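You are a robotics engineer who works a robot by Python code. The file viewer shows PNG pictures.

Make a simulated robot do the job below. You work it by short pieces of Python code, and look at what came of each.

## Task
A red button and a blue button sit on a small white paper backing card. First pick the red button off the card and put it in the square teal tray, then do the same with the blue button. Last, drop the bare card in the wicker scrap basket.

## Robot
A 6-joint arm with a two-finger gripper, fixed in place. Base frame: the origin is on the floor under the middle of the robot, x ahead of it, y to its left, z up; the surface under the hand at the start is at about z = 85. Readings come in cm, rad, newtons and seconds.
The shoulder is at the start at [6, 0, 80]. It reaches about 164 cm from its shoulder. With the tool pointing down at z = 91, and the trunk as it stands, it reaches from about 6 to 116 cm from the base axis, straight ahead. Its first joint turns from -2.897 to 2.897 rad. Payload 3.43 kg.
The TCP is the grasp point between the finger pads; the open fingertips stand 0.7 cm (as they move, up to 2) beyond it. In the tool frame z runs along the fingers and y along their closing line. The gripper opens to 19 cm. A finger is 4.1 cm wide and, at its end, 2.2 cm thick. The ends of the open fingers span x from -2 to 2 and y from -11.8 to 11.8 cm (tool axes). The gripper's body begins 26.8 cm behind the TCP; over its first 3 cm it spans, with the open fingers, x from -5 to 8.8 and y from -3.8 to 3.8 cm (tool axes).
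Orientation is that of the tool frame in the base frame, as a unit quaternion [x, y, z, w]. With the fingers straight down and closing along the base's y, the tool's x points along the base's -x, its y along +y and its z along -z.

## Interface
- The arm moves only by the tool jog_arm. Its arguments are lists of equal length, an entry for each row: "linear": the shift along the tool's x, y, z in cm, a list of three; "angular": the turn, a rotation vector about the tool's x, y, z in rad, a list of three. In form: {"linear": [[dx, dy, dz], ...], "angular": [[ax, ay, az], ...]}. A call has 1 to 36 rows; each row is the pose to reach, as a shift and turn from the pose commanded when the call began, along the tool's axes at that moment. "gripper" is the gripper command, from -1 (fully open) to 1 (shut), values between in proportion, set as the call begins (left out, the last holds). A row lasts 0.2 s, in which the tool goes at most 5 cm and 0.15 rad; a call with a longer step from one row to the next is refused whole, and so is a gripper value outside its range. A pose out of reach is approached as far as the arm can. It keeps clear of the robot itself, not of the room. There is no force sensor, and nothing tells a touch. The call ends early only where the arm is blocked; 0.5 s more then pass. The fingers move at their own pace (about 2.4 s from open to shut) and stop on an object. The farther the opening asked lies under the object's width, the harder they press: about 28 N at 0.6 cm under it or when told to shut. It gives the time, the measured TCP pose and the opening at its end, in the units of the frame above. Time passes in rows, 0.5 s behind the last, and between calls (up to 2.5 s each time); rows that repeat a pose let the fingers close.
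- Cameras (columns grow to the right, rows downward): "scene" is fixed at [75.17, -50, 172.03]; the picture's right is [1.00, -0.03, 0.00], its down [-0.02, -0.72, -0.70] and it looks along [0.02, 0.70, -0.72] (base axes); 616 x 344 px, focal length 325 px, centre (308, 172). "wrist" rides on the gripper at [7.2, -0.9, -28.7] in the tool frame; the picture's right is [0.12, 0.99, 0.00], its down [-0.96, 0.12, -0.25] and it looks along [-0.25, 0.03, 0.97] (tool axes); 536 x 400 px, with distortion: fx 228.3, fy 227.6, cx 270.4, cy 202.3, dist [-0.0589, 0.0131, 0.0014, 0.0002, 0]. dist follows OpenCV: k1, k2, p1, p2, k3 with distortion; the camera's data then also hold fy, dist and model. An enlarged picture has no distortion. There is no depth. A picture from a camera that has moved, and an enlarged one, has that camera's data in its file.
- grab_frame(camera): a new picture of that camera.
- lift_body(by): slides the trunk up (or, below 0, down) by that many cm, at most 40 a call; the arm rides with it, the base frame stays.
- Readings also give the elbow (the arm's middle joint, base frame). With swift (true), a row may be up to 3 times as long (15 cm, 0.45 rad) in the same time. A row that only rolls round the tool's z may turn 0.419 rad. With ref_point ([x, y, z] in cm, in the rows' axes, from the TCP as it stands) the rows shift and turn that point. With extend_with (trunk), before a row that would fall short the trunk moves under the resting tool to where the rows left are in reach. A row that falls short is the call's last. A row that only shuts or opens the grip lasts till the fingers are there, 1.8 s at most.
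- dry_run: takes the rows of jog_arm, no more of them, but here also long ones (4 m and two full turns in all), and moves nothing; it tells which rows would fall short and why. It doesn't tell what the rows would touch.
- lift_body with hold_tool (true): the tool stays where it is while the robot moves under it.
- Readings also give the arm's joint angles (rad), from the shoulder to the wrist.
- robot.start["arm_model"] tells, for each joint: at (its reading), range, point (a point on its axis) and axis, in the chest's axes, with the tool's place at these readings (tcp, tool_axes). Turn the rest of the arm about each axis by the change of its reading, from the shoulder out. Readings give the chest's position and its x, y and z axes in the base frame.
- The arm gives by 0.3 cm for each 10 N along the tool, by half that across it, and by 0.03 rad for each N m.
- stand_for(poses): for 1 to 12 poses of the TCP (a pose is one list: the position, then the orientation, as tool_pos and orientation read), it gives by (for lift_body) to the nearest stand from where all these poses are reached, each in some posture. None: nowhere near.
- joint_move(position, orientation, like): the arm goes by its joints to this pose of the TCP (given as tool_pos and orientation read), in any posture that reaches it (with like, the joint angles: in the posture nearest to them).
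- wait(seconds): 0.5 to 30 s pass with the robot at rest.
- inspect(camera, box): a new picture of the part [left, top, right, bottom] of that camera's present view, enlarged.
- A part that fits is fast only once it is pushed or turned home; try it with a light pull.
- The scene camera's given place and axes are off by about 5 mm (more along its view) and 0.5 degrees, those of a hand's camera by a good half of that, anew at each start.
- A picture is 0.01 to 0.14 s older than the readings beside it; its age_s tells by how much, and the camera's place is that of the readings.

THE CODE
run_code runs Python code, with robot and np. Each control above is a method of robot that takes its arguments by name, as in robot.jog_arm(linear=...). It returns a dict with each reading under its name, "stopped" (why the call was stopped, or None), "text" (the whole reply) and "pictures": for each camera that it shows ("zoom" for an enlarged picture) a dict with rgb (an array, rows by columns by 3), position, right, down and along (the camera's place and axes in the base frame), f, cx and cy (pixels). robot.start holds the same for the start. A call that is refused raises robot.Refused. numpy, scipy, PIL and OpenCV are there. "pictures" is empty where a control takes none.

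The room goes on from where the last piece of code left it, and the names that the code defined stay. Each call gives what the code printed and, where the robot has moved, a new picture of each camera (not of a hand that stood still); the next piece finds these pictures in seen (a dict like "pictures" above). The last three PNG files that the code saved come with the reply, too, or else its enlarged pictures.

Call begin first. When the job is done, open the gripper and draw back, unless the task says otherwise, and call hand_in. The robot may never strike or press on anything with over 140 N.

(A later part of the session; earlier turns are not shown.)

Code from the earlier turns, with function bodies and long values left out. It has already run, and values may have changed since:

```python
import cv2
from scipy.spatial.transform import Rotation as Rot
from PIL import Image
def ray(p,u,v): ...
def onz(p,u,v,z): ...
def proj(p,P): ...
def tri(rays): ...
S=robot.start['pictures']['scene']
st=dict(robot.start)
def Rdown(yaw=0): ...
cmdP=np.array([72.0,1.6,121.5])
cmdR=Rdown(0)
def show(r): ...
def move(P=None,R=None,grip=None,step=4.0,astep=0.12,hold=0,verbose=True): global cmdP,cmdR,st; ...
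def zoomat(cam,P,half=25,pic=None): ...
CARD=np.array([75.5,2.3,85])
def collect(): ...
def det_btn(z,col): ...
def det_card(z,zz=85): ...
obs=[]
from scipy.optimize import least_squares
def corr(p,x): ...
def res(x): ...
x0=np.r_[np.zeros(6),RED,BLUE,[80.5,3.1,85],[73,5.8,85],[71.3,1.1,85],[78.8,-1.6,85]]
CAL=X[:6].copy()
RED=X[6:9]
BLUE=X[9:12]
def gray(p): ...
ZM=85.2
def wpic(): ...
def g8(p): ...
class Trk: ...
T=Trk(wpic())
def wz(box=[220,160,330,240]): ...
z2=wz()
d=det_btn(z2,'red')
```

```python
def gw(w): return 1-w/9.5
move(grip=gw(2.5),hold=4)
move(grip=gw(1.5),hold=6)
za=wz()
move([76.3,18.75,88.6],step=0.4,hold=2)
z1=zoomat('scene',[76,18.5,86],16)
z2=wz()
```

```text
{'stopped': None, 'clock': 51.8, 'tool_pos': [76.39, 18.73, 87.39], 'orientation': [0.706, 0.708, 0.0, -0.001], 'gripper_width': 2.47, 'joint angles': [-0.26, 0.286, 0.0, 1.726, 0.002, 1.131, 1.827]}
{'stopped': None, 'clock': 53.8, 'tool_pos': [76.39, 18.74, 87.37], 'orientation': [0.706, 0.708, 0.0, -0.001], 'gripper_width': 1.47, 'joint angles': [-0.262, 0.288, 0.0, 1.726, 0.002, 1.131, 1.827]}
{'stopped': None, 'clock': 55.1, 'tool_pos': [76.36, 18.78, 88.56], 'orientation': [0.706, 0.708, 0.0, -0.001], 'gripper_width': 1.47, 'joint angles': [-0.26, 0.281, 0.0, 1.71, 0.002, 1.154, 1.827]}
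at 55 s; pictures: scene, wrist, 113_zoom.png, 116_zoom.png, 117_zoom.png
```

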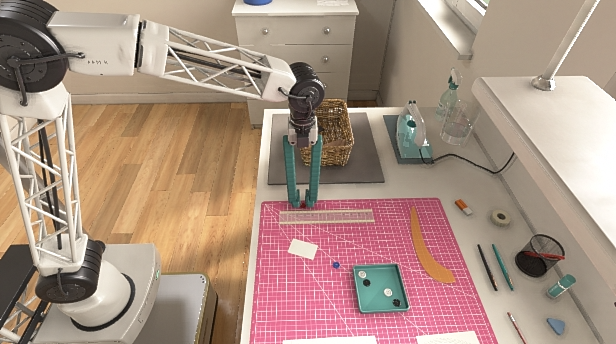

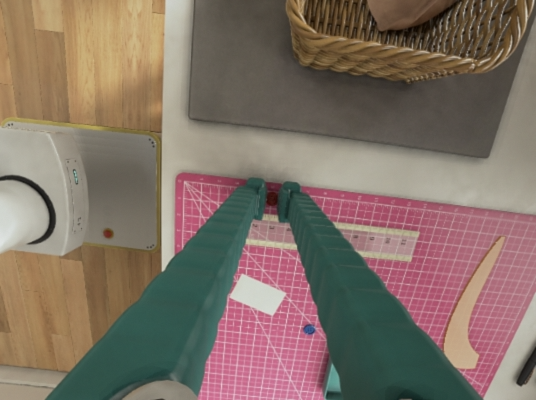

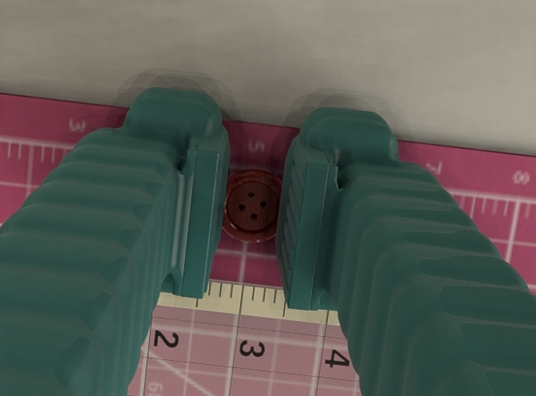

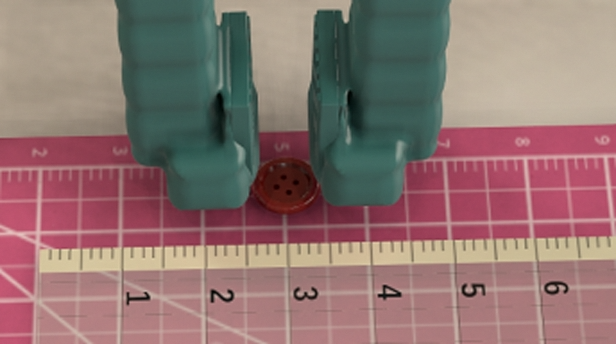

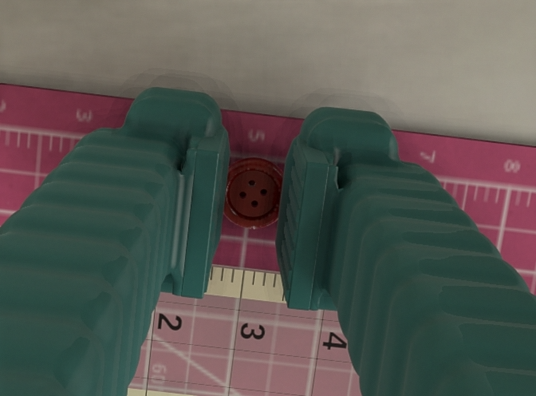

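```python
move([76.3,18.75,100],verbose=False)
move([76,-12,112],verbose=False)
vd=np.array([76,-12,112])-S['position'];ang=np.arctan2(-vd[2],vd[1]);print(np.degrees(ang))
Rt=Rot.from_euler('x',-ang)*Rdown(-np.pi/2);print(Rt.as_matrix().round(2))
a=(cmdR.inv()*Rt).as_rotvec()
print(robot.dry_run(linear=[[0,0,0]],angular=[a.tolist()])['text'])
```

```text
57.66550136312358
[[-0.    1.    0.  ]
 [ 0.53  0.   -0.84]
 [-0.84 -0.   -0.53]]
every row is in reach
at 58 s; pictures: scene, wrist
```

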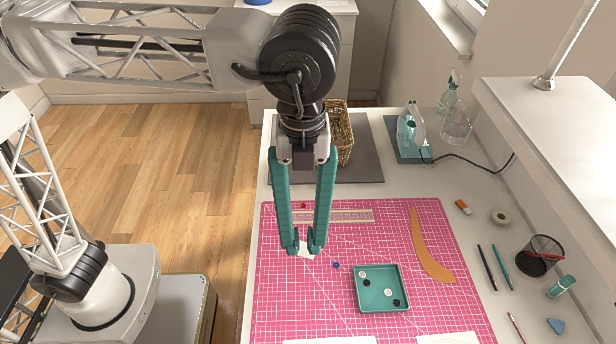

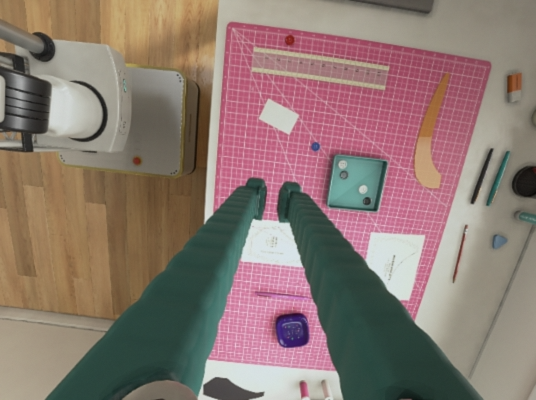

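```python
r=move([76,-12,112],Rt,hold=3)
TP=np.array(r['tool_pos'])
z1=zoomat('scene',TP,18)
for w in [-2,-1,0,1,2]:
    print(w,proj(z1,TP+Rt.apply([0,0,w])).round(1))
move(grip=1,hold=5)
z1b=zoomat('scene',TP,18)
print(z1['f']/np.linalg.norm(TP-S['position']))
z2=wz()
```

```text
{'stopped': None, 'clock': 60.9, 'tool_pos': [75.89, -11.72, 111.97], 'orientation': [0.619, 0.62, -0.341, 0.34], 'gripper_width': 1.47, 'joint angles': [-0.319, 0.274, 0.0, 1.637, -0.934, 1.641, 2.026]}
-2 [306.   81.6]
-1 [307.  126.7]
0 [308. 172.]
1 [309.  217.6]
2 [310.  263.4]
{'stopped': None, 'clock': 62.7, 'tool_pos': [75.9, -11.91, 111.88], 'orientation': [0.619, 0.62, -0.341, 0.34], 'gripper_width': 0.0, 'joint angles': [-0.318, 0.274, 0.0, 1.637, -0.934, 1.641, 2.025]}
43.61074871405112
at 63 s; pictures: scene, wrist, 125_zoom.png, 128_zoom.png, 129_zoom.png
```

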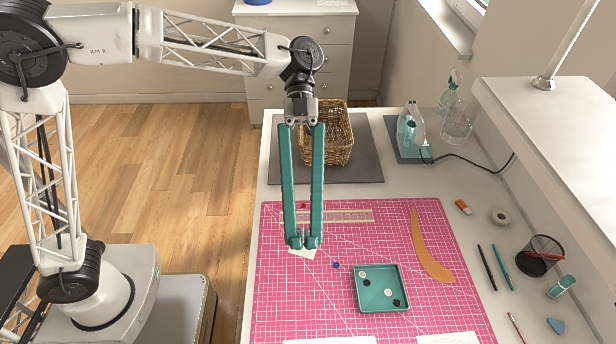

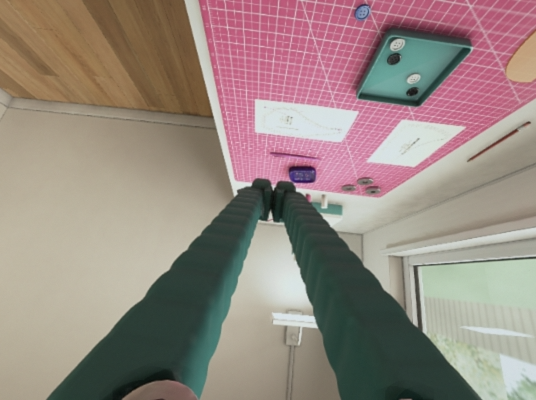

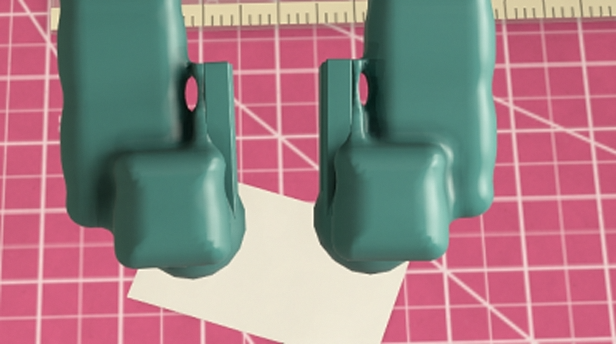

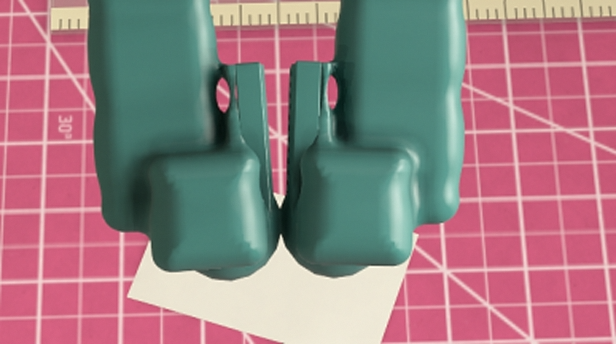

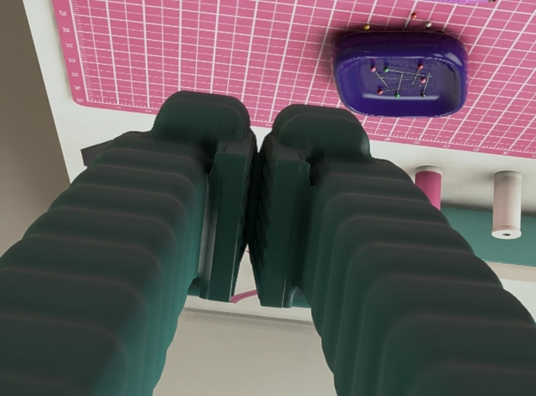

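```python
ims=[]
move(grip=gw(8),hold=6,verbose=False)
for roll in [-0.6,-1.1]:
    r=move([76,-12,112],Rt*Rot.from_euler('z',roll),hold=3)
    TP=np.array(r['tool_pos'])
    z1=zoomat('scene',TP,24); ims.append(z1['rgb'])
Image.fromarray(cv2.resize(np.vstack(ims),None,fx=1.7,fy=1.7,interpolation=cv2.INTER_CUBIC)).save('a.png')
```

```text
{'stopped': None, 'clock': 67.2, 'tool_pos': [75.92, -11.87, 111.9], 'orientation': [0.407, 0.776, -0.427, 0.225], 'gripper_width': 8.04, 'joint angles': [-0.319, 0.274, 0.0, 1.637, -0.935, 1.642, 1.428]}
{'stopped': None, 'clock': 68.9, 'tool_pos': [76.0, -11.97, 111.9], 'orientation': [0.203, 0.853, -0.468, 0.113], 'gripper_width': 8.04, 'joint angles': [-0.319, 0.272, 0.0, 1.637, -0.934, 1.637, 0.925]}
at 69 s; pictures: scene, wrist, a.png
```

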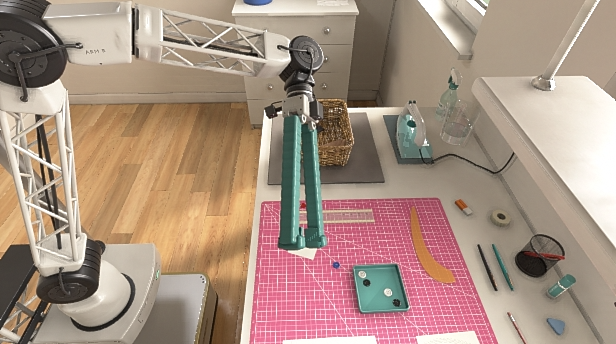

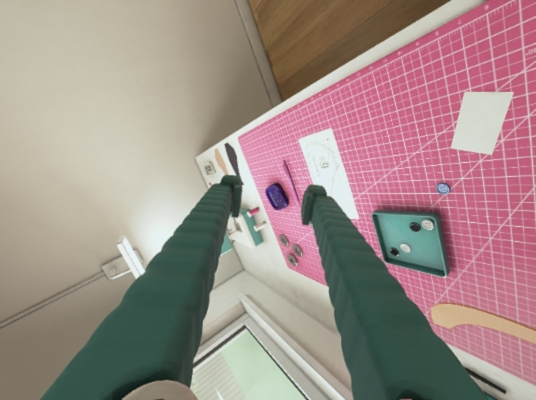

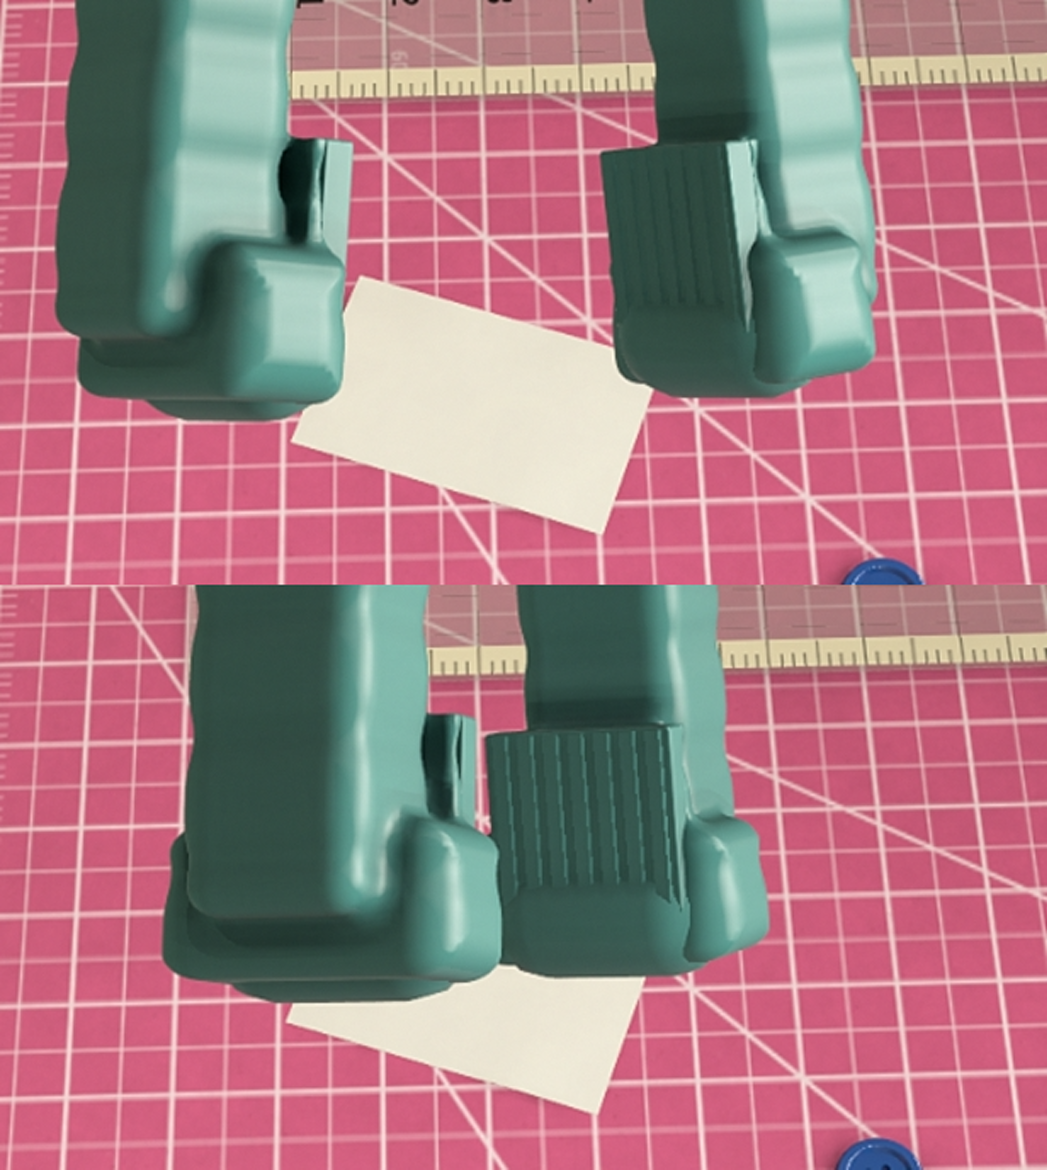

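```python
move([76,-12,112],Rt,grip=gw(3.0),verbose=False)
move([76,-12,112],Rdown(-np.pi/2),verbose=False)
move([76.2,18.6,96],verbose=False)
move([76.2,18.6,88.6],step=1.5,hold=3)
z2=wz()
z1=zoomat('scene',[76,18.5,86],16)
d=det_btn(z2,'red');print(d, onz(z2,*d[0],85.5) if d else None)
```

```text
{'stopped': None, 'clock': 77.6, 'tool_pos': [76.17, 18.64, 88.81], 'orientation': [0.707, 0.707, 0.0, 0.0], 'gripper_width': 2.96, 'joint angles': [-0.26, 0.276, 0.0, 1.714, 0.0, 1.152, 1.829]}
(array([252.99569115, 180.84852134]), np.float64(89.04548986241934)) [76.09739276 18.78634776 85.5       ]
at 78 s; pictures: scene, wrist, 143_zoom.png, 145_zoom.png
```

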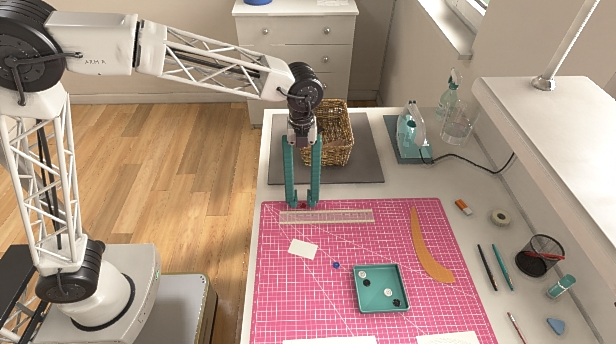

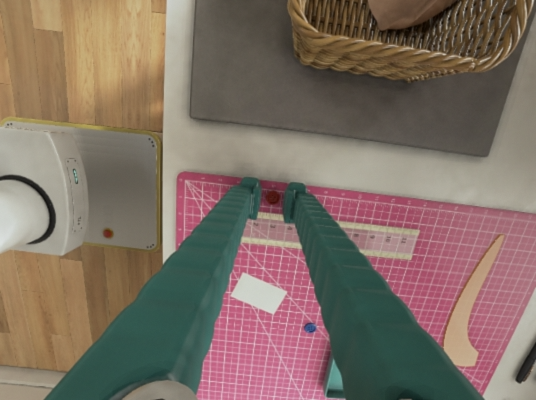

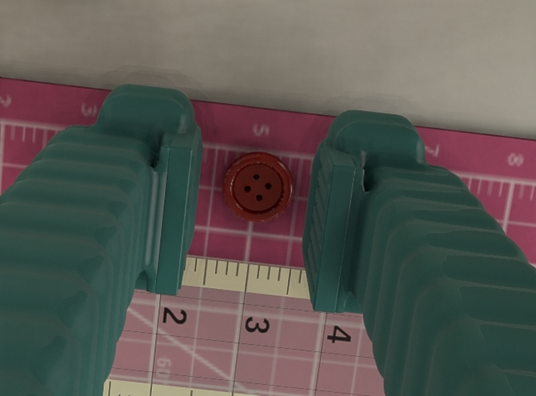

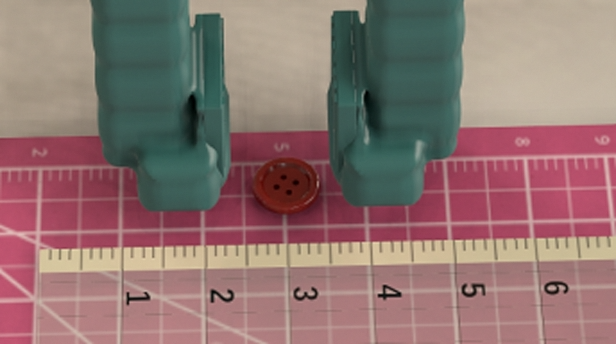

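```python
move([76.28,18.6,87.6],step=0.5,hold=2)
move([76.28,18.6,87.2],step=0.2,hold=2)
move(grip=gw(1.8),hold=4)
za=wz()
move(grip=gw(0.8),hold=6)
z2=wz()
z1=zoomat('scene',[76,18.5,86],16)
```

```text
{'stopped': None, 'clock': 78.7, 'tool_pos': [76.25, 18.58, 87.65], 'orientation': [0.707, 0.707, 0.0, 0.0], 'gripper_width': 2.96, 'joint angles': [-0.26, 0.283, 0.0, 1.728, 0.0, 1.131, 1.829]}
{'stopped': None, 'clock': 79.6, 'tool_pos': [76.23, 18.7, 87.27], 'orientation': [0.707, 0.707, 0.0, 0.0], 'gripper_width': 3.0, 'joint angles': [-0.26, 0.284, 0.0, 1.731, 0.0, 1.126, 1.829]}
{'stopped': None, 'clock': 82.0, 'tool_pos': [76.26, 18.7, 87.26], 'orientation': [0.707, 0.707, 0.0, 0.0], 'gripper_width': 1.78, 'joint angles': [-0.26, 0.284, 0.0, 1.731, 0.0, 1.126, 1.827]}
{'stopped': None, 'clock': 83.8, 'tool_pos': [76.35, 18.64, 87.56], 'orientation': [0.707, 0.707, 0.0, 0.001], 'gripper_width': 0.67, 'joint angles': [-0.26, 0.283, 0.0, 1.73, -0.002, 1.129, 1.829]}
at 84 s; pictures: scene, wrist, 150_zoom.png, 152_zoom.png, 154_zoom.png
```

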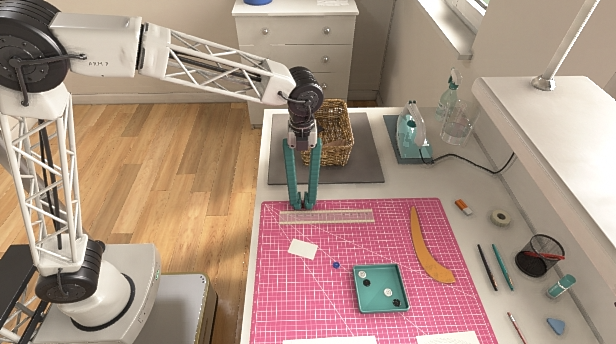

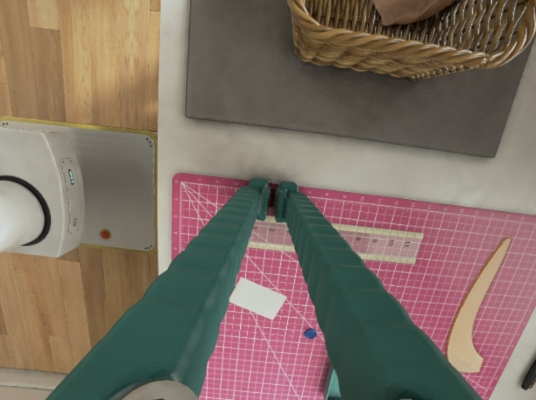

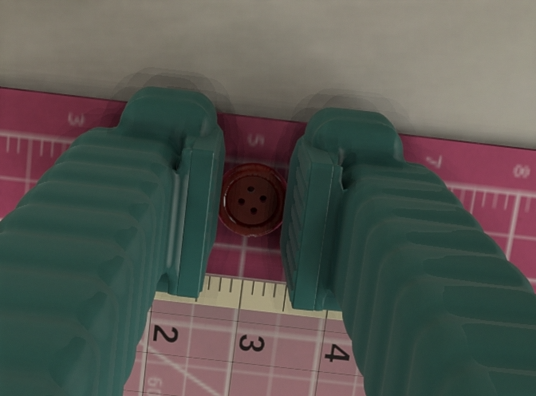

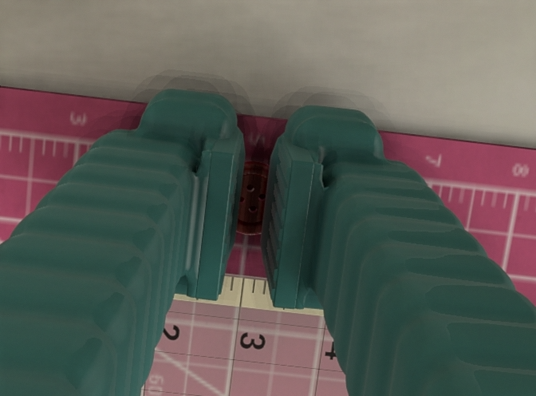

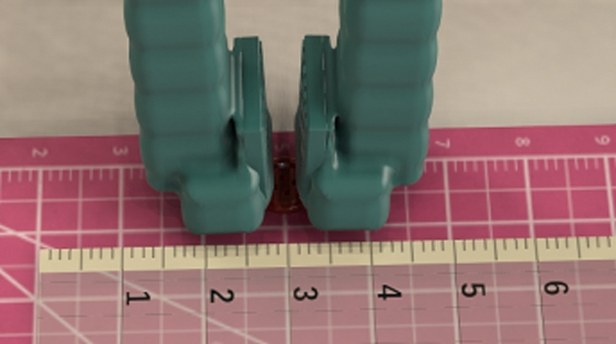

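```python
move([76.28,18.6,88.6],step=0.3,hold=2)
z2=wz()
z1=zoomat('scene',[76,18.5,86],16)
```

```text
{'stopped': None, 'clock': 85.2, 'tool_pos': [76.25, 18.74, 88.62], 'orientation': [0.707, 0.707, 0.0, 0.0], 'gripper_width': 0.65, 'joint angles': [-0.26, 0.278, 0.0, 1.716, 0.0, 1.148, 1.829]}
at 85 s; pictures: scene, wrist, 157_zoom.png, 159_zoom.png
```

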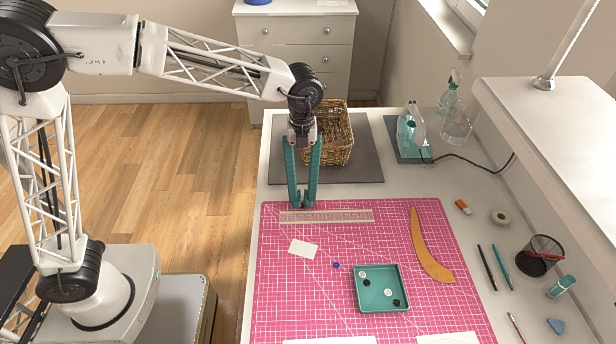

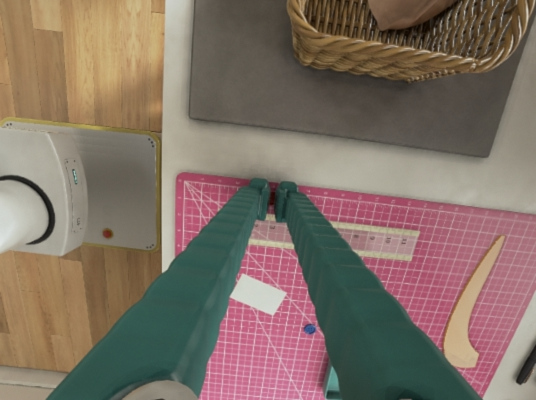

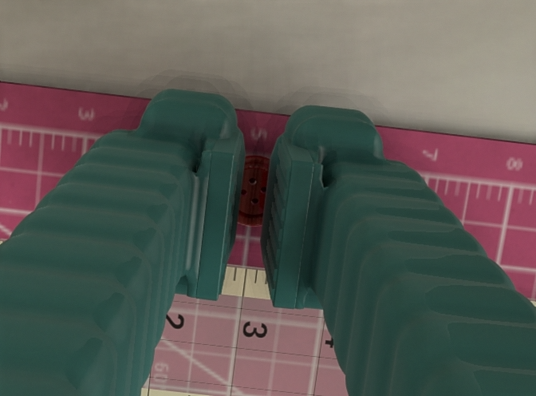

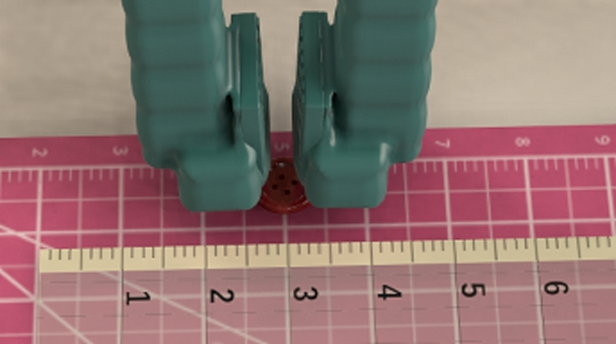

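```python
move(grip=gw(2.6),hold=4)
move([76.28,18.6,87.6],step=0.5,hold=1)
move([76.28,18.6,87.1],step=0.2,hold=2)
move(grip=gw(1.8),hold=3)
move(grip=gw(1.35),hold=2)
za=wz()
move([76.28,18.6,88.2],step=0.3,hold=1)
z2=wz()
z1=zoomat('scene',[76,18.5,86],16)
```

```text
{'stopped': None, 'clock': 86.8, 'tool_pos': [76.26, 18.75, 88.61], 'orientation': [0.707, 0.707, 0.0, 0.0], 'gripper_width': 2.55, 'joint angles': [-0.26, 0.278, 0.0, 1.716, 0.0, 1.148, 1.829]}
{'stopped': None, 'clock': 87.8, 'tool_pos': [76.2, 18.74, 87.59], 'orientation': [0.707, 0.707, 0.0, 0.0], 'gripper_width': 2.55, 'joint angles': [-0.26, 0.283, 0.0, 1.728, 0.0, 1.131, 1.827]}
{'stopped': None, 'clock': 88.9, 'tool_pos': [76.39, 18.58, 87.25], 'orientation': [0.707, 0.707, 0.0, 0.0], 'gripper_width': 2.55, 'joint angles': [-0.258, 0.284, 0.0, 1.731, 0.0, 1.126, 1.827]}
{'stopped': None, 'clock': 90.8, 'tool_pos': [76.39, 18.59, 87.25], 'orientation': [0.706, 0.708, 0.0, 0.001], 'gripper_width': 1.68, 'joint angles': [-0.258, 0.284, 0.0, 1.731, 0.0, 1.126, 1.826]}
{'stopped': None, 'clock': 92.6, 'tool_pos': [76.39, 18.56, 87.39], 'orientation': [0.707, 0.708, -0.001, 0.001], 'gripper_width': 1.14, 'joint angles': [-0.26, 0.284, 0.0, 1.731, -0.002, 1.127, 1.829]}
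{'stopped': None, 'clock': 93.9, 'tool_pos': [76.27, 18.64, 88.31], 'orientation': [0.707, 0.708, -0.001, 0.001], 'gripper_width': 1.33, 'joint angles': [-0.26, 0.279, 0.0, 1.721, -0.002, 1.141, 1.829]}
at 94 s; pictures: scene, wrist, 166_zoom.png, 168_zoom.png, 170_zoom.png
```

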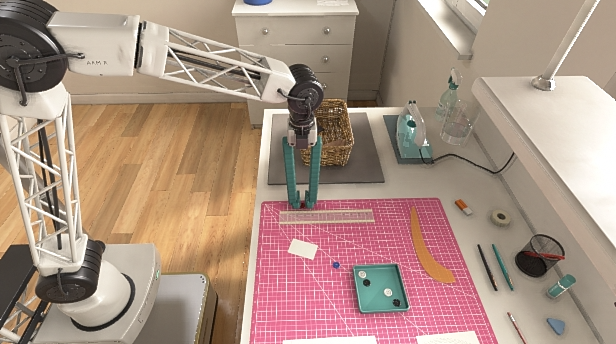

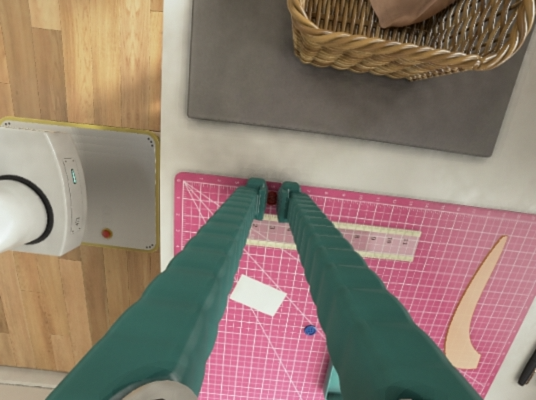

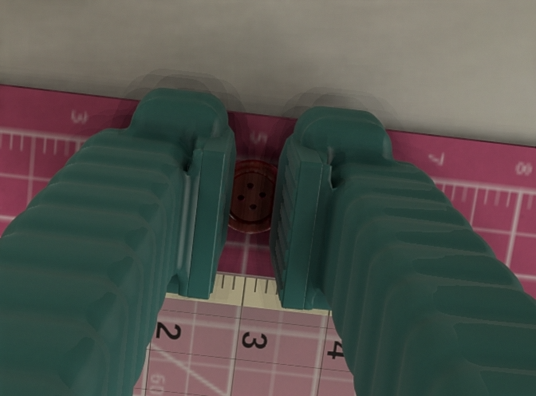

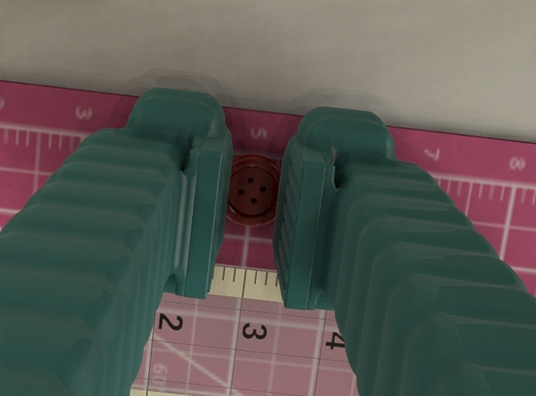

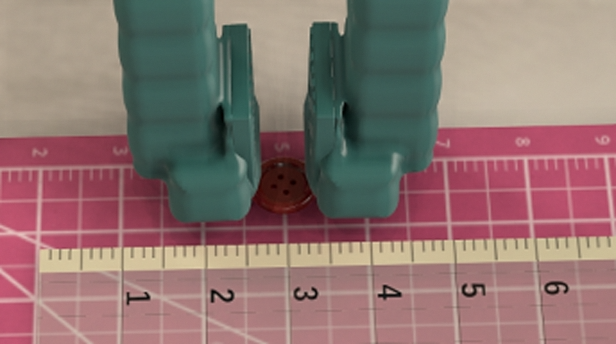

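```python
move([76.28,18.6,100],grip=gw(3.4),verbose=False)
PHI=np.radians(76)
Rf=Rot.from_euler('x',PHI)*Rdown(-np.pi/2)
def dry(poses):
    lin=[cmdR.inv().apply(np.array(P)-cmdP).tolist() for P,R in poses]
    ang=[(cmdR.inv()*R).as_rotvec().tolist() for P,R in poses]
    r=robot.dry_run(linear=lin,angular=ang);print(r['text']);return r
dry([([76.28,16,102],Rf),([76.28,18.6,87.5],Rf)])
```

```text
every row is in reach
at 95 s; pictures: scene, wrist
```

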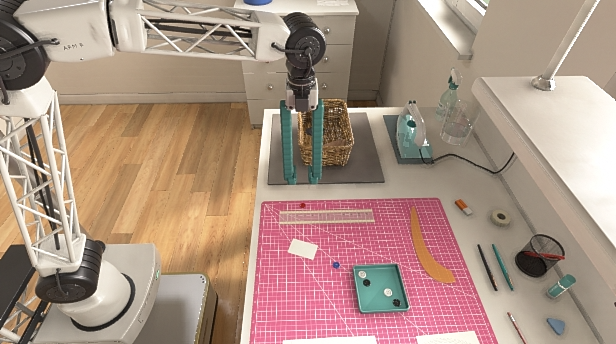

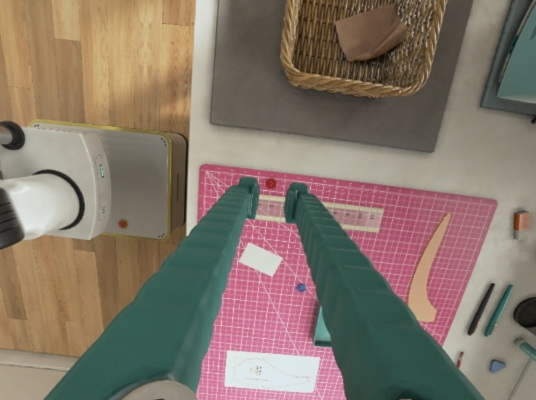

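```python
r=move([76.28,18.6,102],Rf,astep=0.08,hold=2)
print(r['text'])
z1=robot.inspect(camera='scene',box=[180,160,420,344])
```

```text
{'stopped': None, 'clock': 99.0, 'tool_pos': [76.19, 18.72, 101.97], 'orientation': [0.557, 0.558, 0.436, -0.435], 'gripper_width': 3.47, 'joint angles': [0.298, 0.408, 0.0, 1.902, 1.19, 1.62, 0.782]}
clock: 99.0
tool_pos: [76.19, 18.72, 101.97]
orientation: [0.557, 0.558, 0.436, -0.435]
gripper_width: 3.47
joint angles: [0.298, 0.408, 0.0, 1.902, 1.19, 1.62, 0.782]
elbow: [37.54, -9.75, 142.89]
joints allow a turn about the tool's z of: [2.094, -3.665]
trunk travel left (down, up): [-17.5, 6.5]
chest position: [-0.1, 0.07, 80.03]
chest axes: [[1.0, 0.0, -0.0001], [0.0, 1.0, 0.0], [0.0001, 0.0, 1.0]]
at 99 s; pictures: scene, wrist, 176_zoom.png
```

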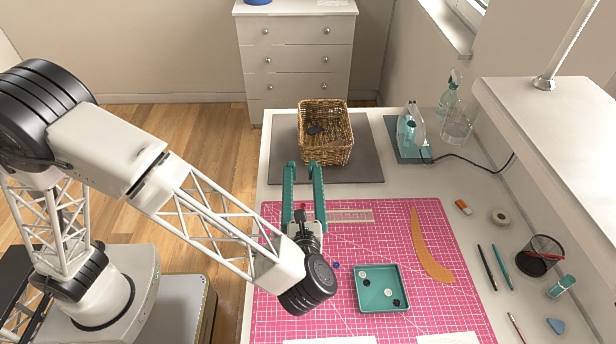

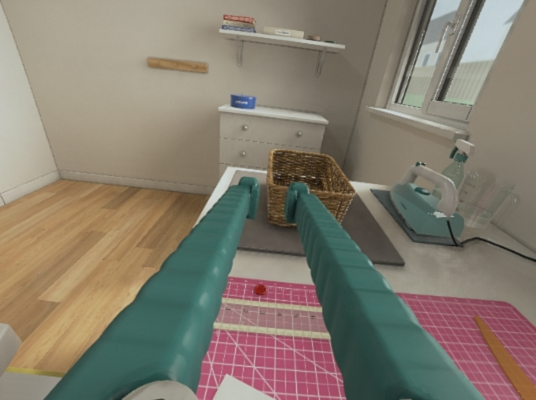

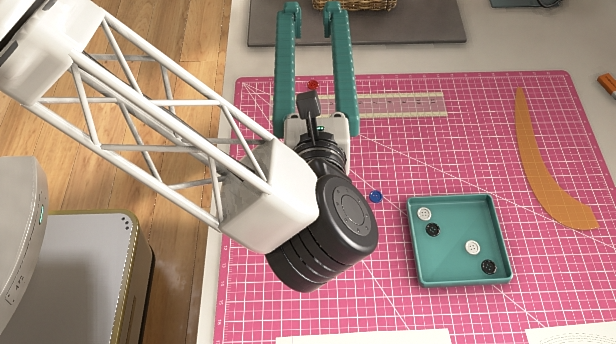

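```python
move([76.28,18.6,93],step=2,verbose=False)
r=move([76.28,18.6,89.3],step=1,hold=2)
z2=wz([220,165,330,245])
z1=zoomat('scene',[76,18.5,86],18)
```

```text
{'stopped': None, 'clock': 101.8, 'tool_pos': [76.19, 18.51, 89.27], 'orientation': [0.556, 0.557, 0.436, -0.436], 'gripper_width': 3.47, 'joint angles': [0.3, 0.536, 0.0, 1.993, 1.189, 1.539, 0.581]}
at 102 s; pictures: scene, wrist, 180_zoom.png, 182_zoom.png
```

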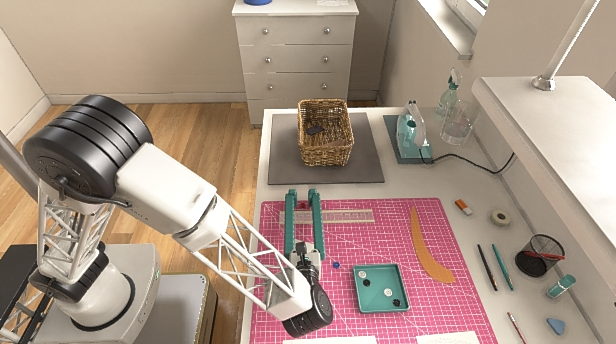

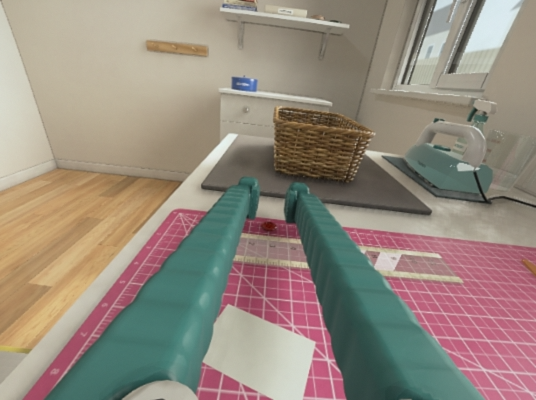

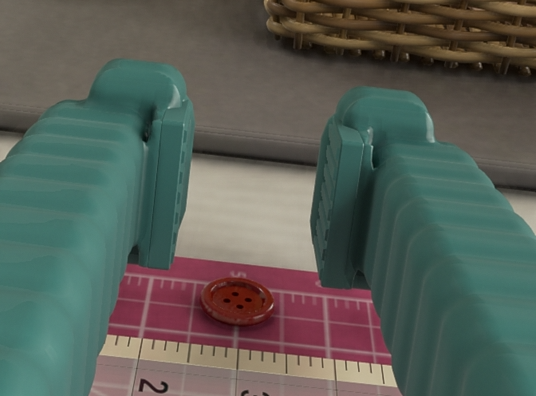

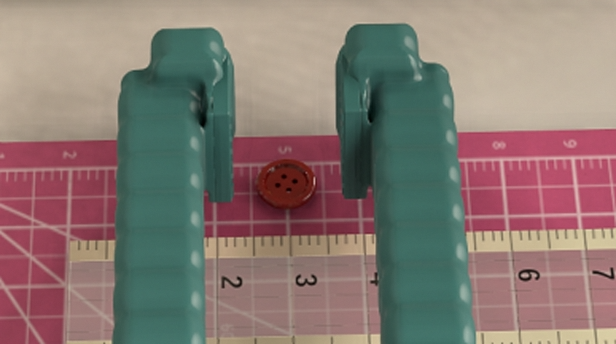

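```python
d=det_btn(z2,'red');print(onz(z2,*d[0],85.5))
move([76.28,18.6,88.5],step=0.5,hold=1)
def touch(x,y,z0,z1,dz=0.1,thr=0.22):
    for z in np.arange(z0,z1-1e-6,-dz):
        r=move([x,y,z],hold=1,verbose=False)
        tz=Rot.from_quat(r['orientation']).apply([0,0,1])-cmdR.apply([0,0,1])
        print(round(z,2),r['tool_pos'],r['gripper_width'],round(r['tool_pos'][2]-z,2),tz.round(3))
        if r['tool_pos'][2]-z>thr: break
touch(76.28,18.6,88.35,87.2,0.15)
z2=wz([220,165,330,245])
z1=zoomat('scene',[76,18.5,86],18)
```

```text
[76.03282509 17.60363196 85.5       ]
{'stopped': None, 'clock': 102.6, 'tool_pos': [76.11, 18.65, 88.38], 'orientation': [0.556, 0.557, 0.436, -0.436], 'gripper_width': 3.47, 'joint angles': [0.298, 0.545, 0.0, 2.0, 1.19, 1.532, 0.567]}
88.35 [76.23, 18.64, 88.34] 3.47 -0.01 [ 0. -0. -0.]
88.2 [76.42, 18.67, 88.14] 3.47 -0.06 [-0.003  0.     0.001]
88.05 [76.22, 18.72, 87.94] 3.47 -0.11 [-0.001  0.     0.001]
87.9 [76.42, 18.65, 87.79] 3.47 -0.11 [-0.001  0.     0.001]
87.75 [76.41, 18.65, 87.78] 3.41 0.03 [0.    0.    0.002]
87.6 [76.41, 18.64, 87.77] 3.41 0.17 [0.    0.001 0.004]
87.45 [76.41, 18.64, 87.76] 3.41 0.31 [0.    0.002 0.008]
at 106 s; pictures: scene, wrist, 192_zoom.png, 194_zoom.png
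```

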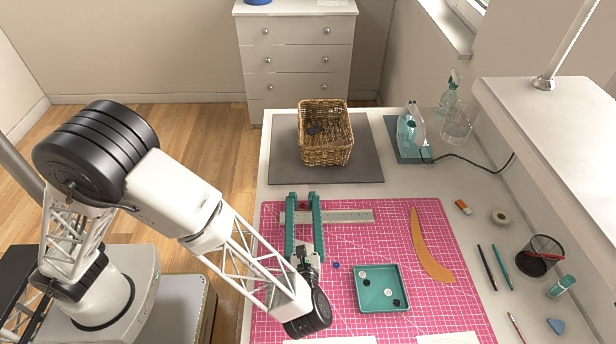

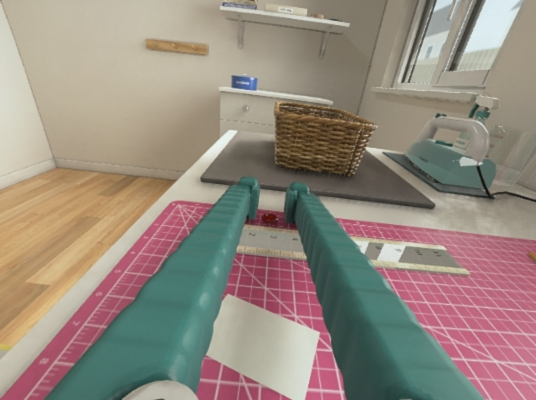

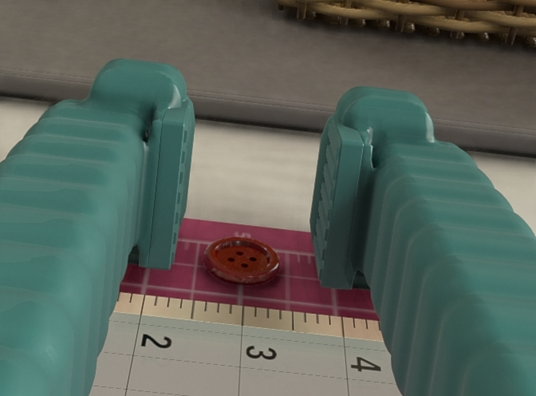

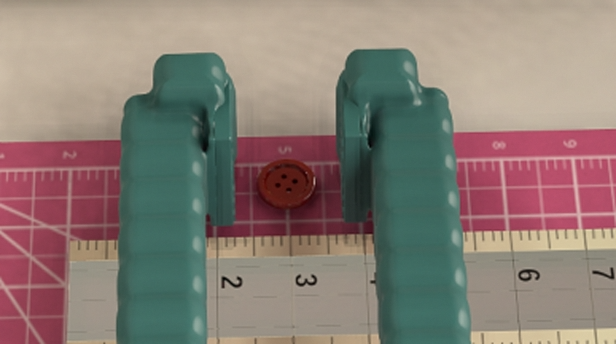

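```python
extra=[]
for P in [[76.28,18.6,89],[76.28,12,92],[80,8,96]]:
    move(P,hold=2,step=2)
    pic=wpic()
    zz=zoomat('wrist',RED,33,pic); d=det_btn(zz,'red')
    extra.append((zz,d)); print(d)
    if P[1]<10:
        zc=zoomat('wrist',CARD,60,pic)
Image.fromarray(np.vstack([np.hstack([extra[0][0]['rgb'],extra[1][0]['rgb']]),np.hstack([extra[2][0]['rgb'],zc['rgb']])])).save('a.png')
```

```text
{'stopped': None, 'clock': 106.9, 'tool_pos': [76.24, 18.67, 88.79], 'orientation': [0.557, 0.558, 0.435, -0.435], 'gripper_width': 3.45, 'joint angles': [0.298, 0.538, 0.0, 1.997, 1.187, 1.534, 0.578]}
(array([276.49844752, 205.23156507]), np.float64(133.04590474975393))
{'stopped': None, 'clock': 108.3, 'tool_pos': [76.31, 11.97, 91.94], 'orientation': [0.557, 0.557, 0.436, -0.435], 'gripper_width': 3.45, 'joint angles': [0.382, 0.527, 0.0, 1.93, 1.121, 1.613, 0.625]}
(array([272.03136735, 192.76789264]), np.float64(61.98900665449255))
{'stopped': None, 'clock': 109.6, 'tool_pos': [79.98, 8.13, 96.12], 'orientation': [0.556, 0.56, 0.433, -0.436], 'gripper_width': 3.45, 'joint angles': [0.41, 0.541, 0.0, 1.794, 1.105, 1.682, 0.728]}
(array([280.36688617, 191.33124281]), np.float64(45.057523834318914))
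at 110 s; pictures: scene, wrist, a.png
```

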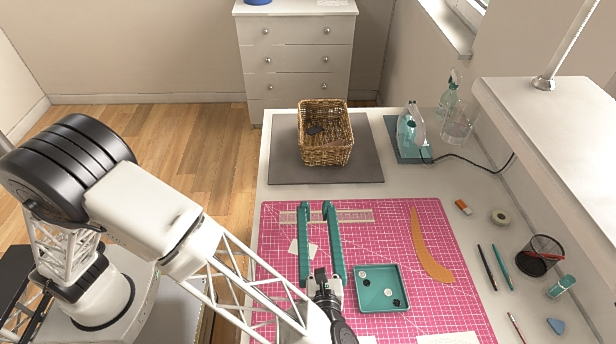

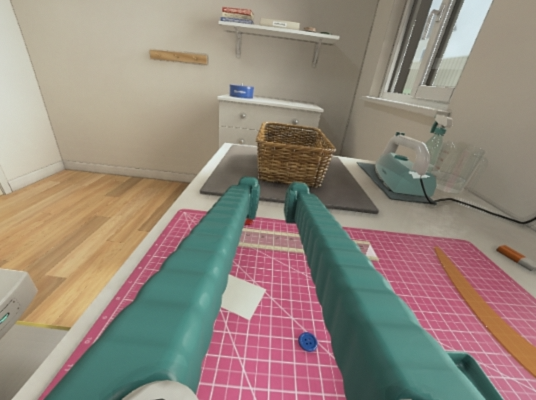

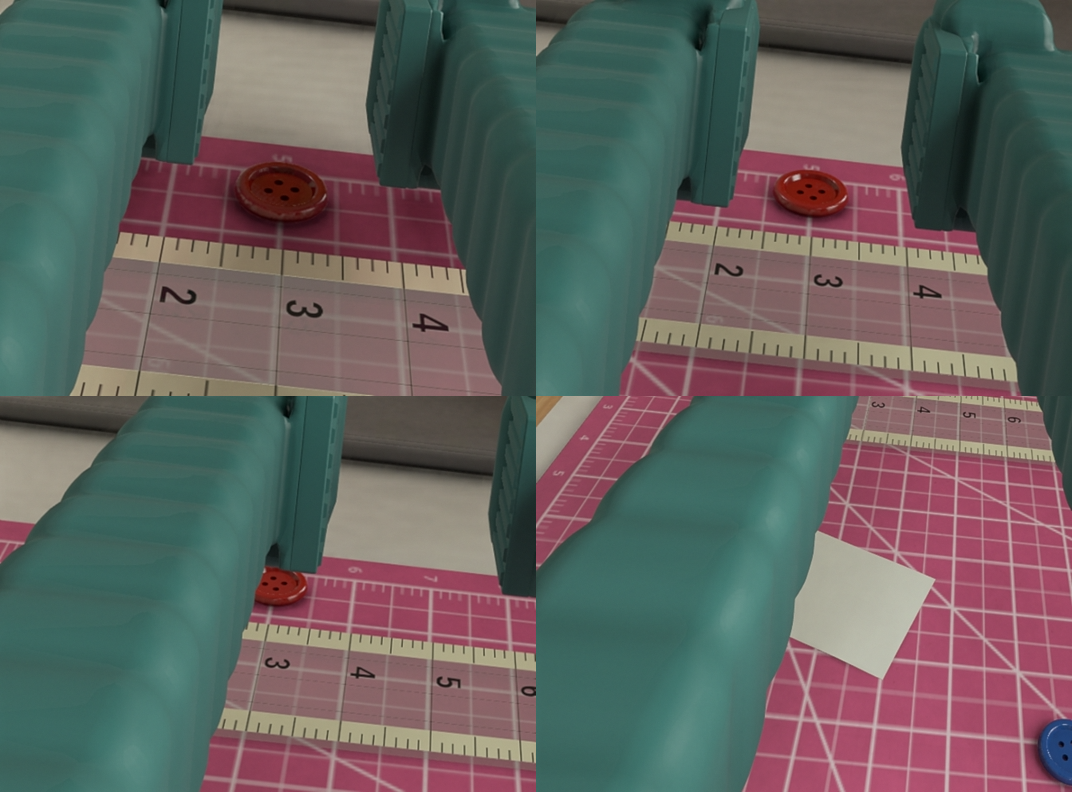

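```python
zb=zoomat('wrist',BLUE,33,pic); db=det_btn(zb,'blue'); print(db)
ob=[o for o in obs if not(o[1]=='red' and o[0] in (5,6))]
ob+=[(9,'red',extra[0][0],np.array([282,191.5])),(10,'red',extra[1][0],np.array([811-536,193.])),(11,'blue',zb,db[0]),
     (11,'c0',zc,np.array([935-536,579.5-396])),(11,'c3',zc,np.array([881.5-536,679-396]))]
s=least_squares(res,x0);X=s.x;print(X[:6].round(4));print(X[6:].reshape(-1,3).round(2));print(np.std(s.fun)*0.06)
print(np.sqrt(np.diag(np.linalg.inv(s.jac.T@s.jac))).round(3))
print((s.fun[-16:-6]*0.06).round(2))
CC=X[12:].reshape(4,3)
print([np.linalg.norm(CC[i]-CC[(i+1)%4]).round(2) for i in range(4)])
print(zc['rgb'].shape)
```

```text
(array([270.76146332, 189.85341024]), np.float64(111.1811410269805))
[-0.2396 -0.0064 -0.0394 -0.0003  0.0017 -0.0021]
[[76.19 18.5  85.33]
 [85.5  -3.56 85.42]
 [80.52  3.08 85.3 ]
 [73.04  5.74 85.32]
 [71.4   1.11 85.27]
 [78.86 -1.57 85.29]]
0.05288454065463355
[0.054 0.071 0.043 0.002 0.001 0.001 0.025 0.038 0.071 0.031 0.029 0.064
 0.024 0.022 0.069 0.025 0.022 0.107 0.028 0.026 0.111 0.024 0.026 0.068]
[-0.09 -0.    0.01 -0.01  0.06  0.    0.02  0.01  0.09  0.01]
[np.float64(7.94), np.float64(4.92), np.float64(7.92), np.float64(4.94)]
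(396, 536, 3)
at 110 s; pictures: 207_zoom.png
```

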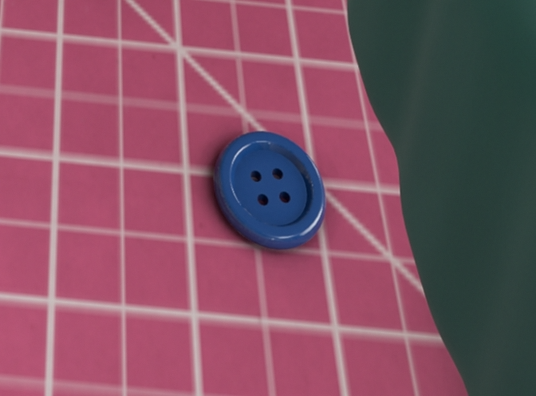

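```python
CAL=X[:6].copy();RED=X[6:9].copy();BLUE=X[9:12].copy()
PHI=np.radians(80)
Rf=Rot.from_euler('x',PHI)*Rdown(-np.pi/2)
move([76.25,18.25,92],Rf,step=3,hold=1)
move([76.25,18.25,88.6],step=1,hold=2)
touch(76.25,18.25,88.1,87.3,0.15,0.12)
z2=wz([220,165,330,245])
z1=zoomat('scene',[76,18.5,86],18)
TP=np.array(st['tool_pos'])
for q in [(-2.05,1.7,0.9),(-2.05,-1.7,0.9),(-2.05,0,0.9),(-2.05,1.95,-2.7),(2.05,1.95,-2.7),(2.05,1.7,.9)]:
    print(q,proj(z2,TP+cmdR.apply(q)).round(0))
print(proj(z2,RED))
```

```text
{'stopped': None, 'clock': 110.9, 'tool_pos': [76.33, 18.31, 91.76], 'orientation': [0.541, 0.54, 0.458, -0.453], 'gripper_width': 3.45, 'joint angles': [0.312, 0.541, 0.0, 1.993, 1.222, 1.6, 0.571]}
{'stopped': None, 'clock': 112.2, 'tool_pos': [76.14, 18.33, 88.44], 'orientation': [0.541, 0.542, 0.457, -0.453], 'gripper_width': 3.45, 'joint angles': [0.312, 0.578, 0.0, 2.009, 1.22, 1.583, 0.522]}
88.1 [76.24, 18.32, 88.04] 3.45 -0.06 [0.005 0.    0.001]
87.95 [76.35, 18.4, 87.91] 3.45 -0.04 [0.005 0.    0.001]
87.8 [76.33, 18.36, 87.85] 3.45 0.05 [0.001 0.    0.001]
87.65 [76.3, 18.35, 87.84] 3.33 0.19 [0.002 0.    0.002]
(-2.05, 1.7, 0.9) [307. 245.]
(-2.05, -1.7, 0.9) [187. 231.]
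(-2.05, 0, 0.9) [247. 238.]
(-2.05, 1.95, -2.7) [326. 290.]
(2.05, 1.95, -2.7) [350. 129.]
(2.05, 1.7, 0.9) [328. 102.]
[241.65198839 254.65265834]
at 114 s; pictures: scene, wrist, 214_zoom.png, 216_zoom.png
```

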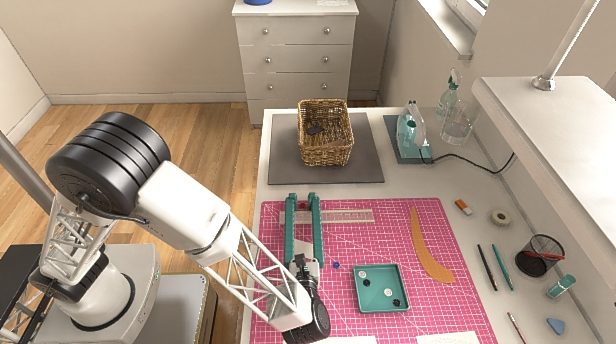

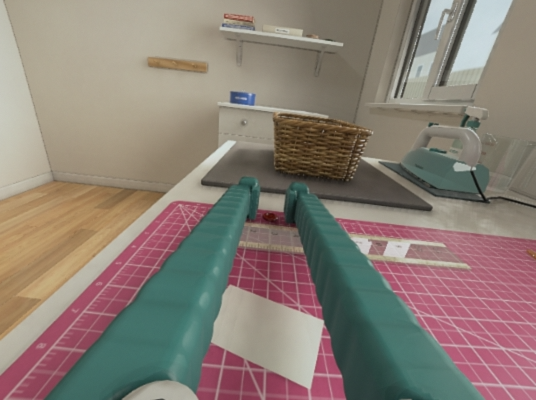

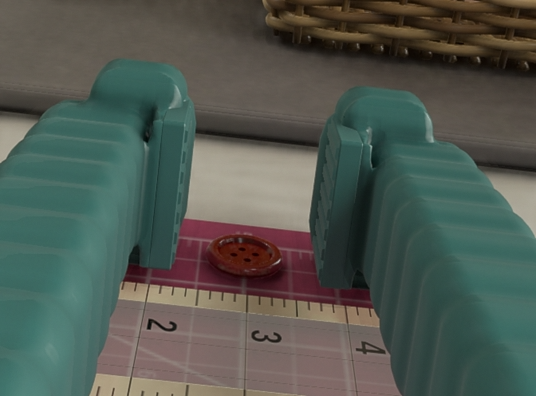

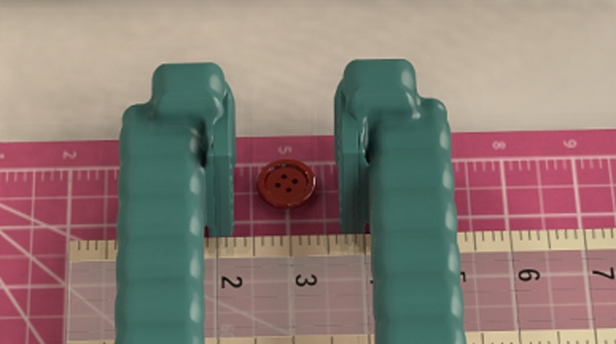

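```python
move([76.28,18.0,88.0],hold=1)
move([76.28,18.0,87.78],hold=1)
ims=[]
for w in [2.2,1.6,1.0]:
    move(grip=gw(w),hold=3)
    ims.append(wz([240,190,304,238])['rgb'])
move([76.28,18.0,88.8],step=0.3,hold=2)
ims.append(wz([240,190,304,238])['rgb'])
Image.fromarray(np.vstack([np.hstack(ims[:2]),np.hstack(ims[2:])])).save('a.png')
```

```text
{'stopped': None, 'clock': 115.1, 'tool_pos': [76.29, 18.01, 88.02], 'orientation': [0.542, 0.541, 0.457, -0.452], 'gripper_width': 3.46, 'joint angles': [0.314, 0.583, 0.0, 2.011, 1.216, 1.58, 0.515]}
{'stopped': None, 'clock': 115.6, 'tool_pos': [76.39, 17.97, 87.71], 'orientation': [0.542, 0.542, 0.456, -0.452], 'gripper_width': 3.46, 'joint angles': [0.316, 0.586, 0.0, 2.011, 1.216, 1.581, 0.513]}
{'stopped': None, 'clock': 117.2, 'tool_pos': [76.21, 17.99, 87.79], 'orientation': [0.542, 0.54, 0.457, -0.454], 'gripper_width': 2.25, 'joint angles': [0.316, 0.586, 0.0, 2.012, 1.216, 1.581, 0.513]}
{'stopped': None, 'clock': 119.1, 'tool_pos': [76.22, 17.96, 87.8], 'orientation': [0.542, 0.542, 0.454, -0.454], 'gripper_width': 1.47, 'joint angles': [0.314, 0.585, 0.0, 2.007, 1.211, 1.58, 0.52]}
{'stopped': None, 'clock': 120.3, 'tool_pos': [76.24, 18.16, 87.94], 'orientation': [0.542, 0.541, 0.455, -0.454], 'gripper_width': 0.99, 'joint angles': [0.314, 0.585, 0.0, 2.009, 1.213, 1.581, 0.518]}
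{'stopped': None, 'clock': 122.1, 'tool_pos': [76.46, 18.04, 88.6], 'orientation': [0.543, 0.542, 0.454, -0.454], 'gripper_width': 1.04, 'joint angles': [0.314, 0.576, 0.0, 2.002, 1.213, 1.585, 0.536]}
at 122 s; pictures: scene, wrist, a.png
```

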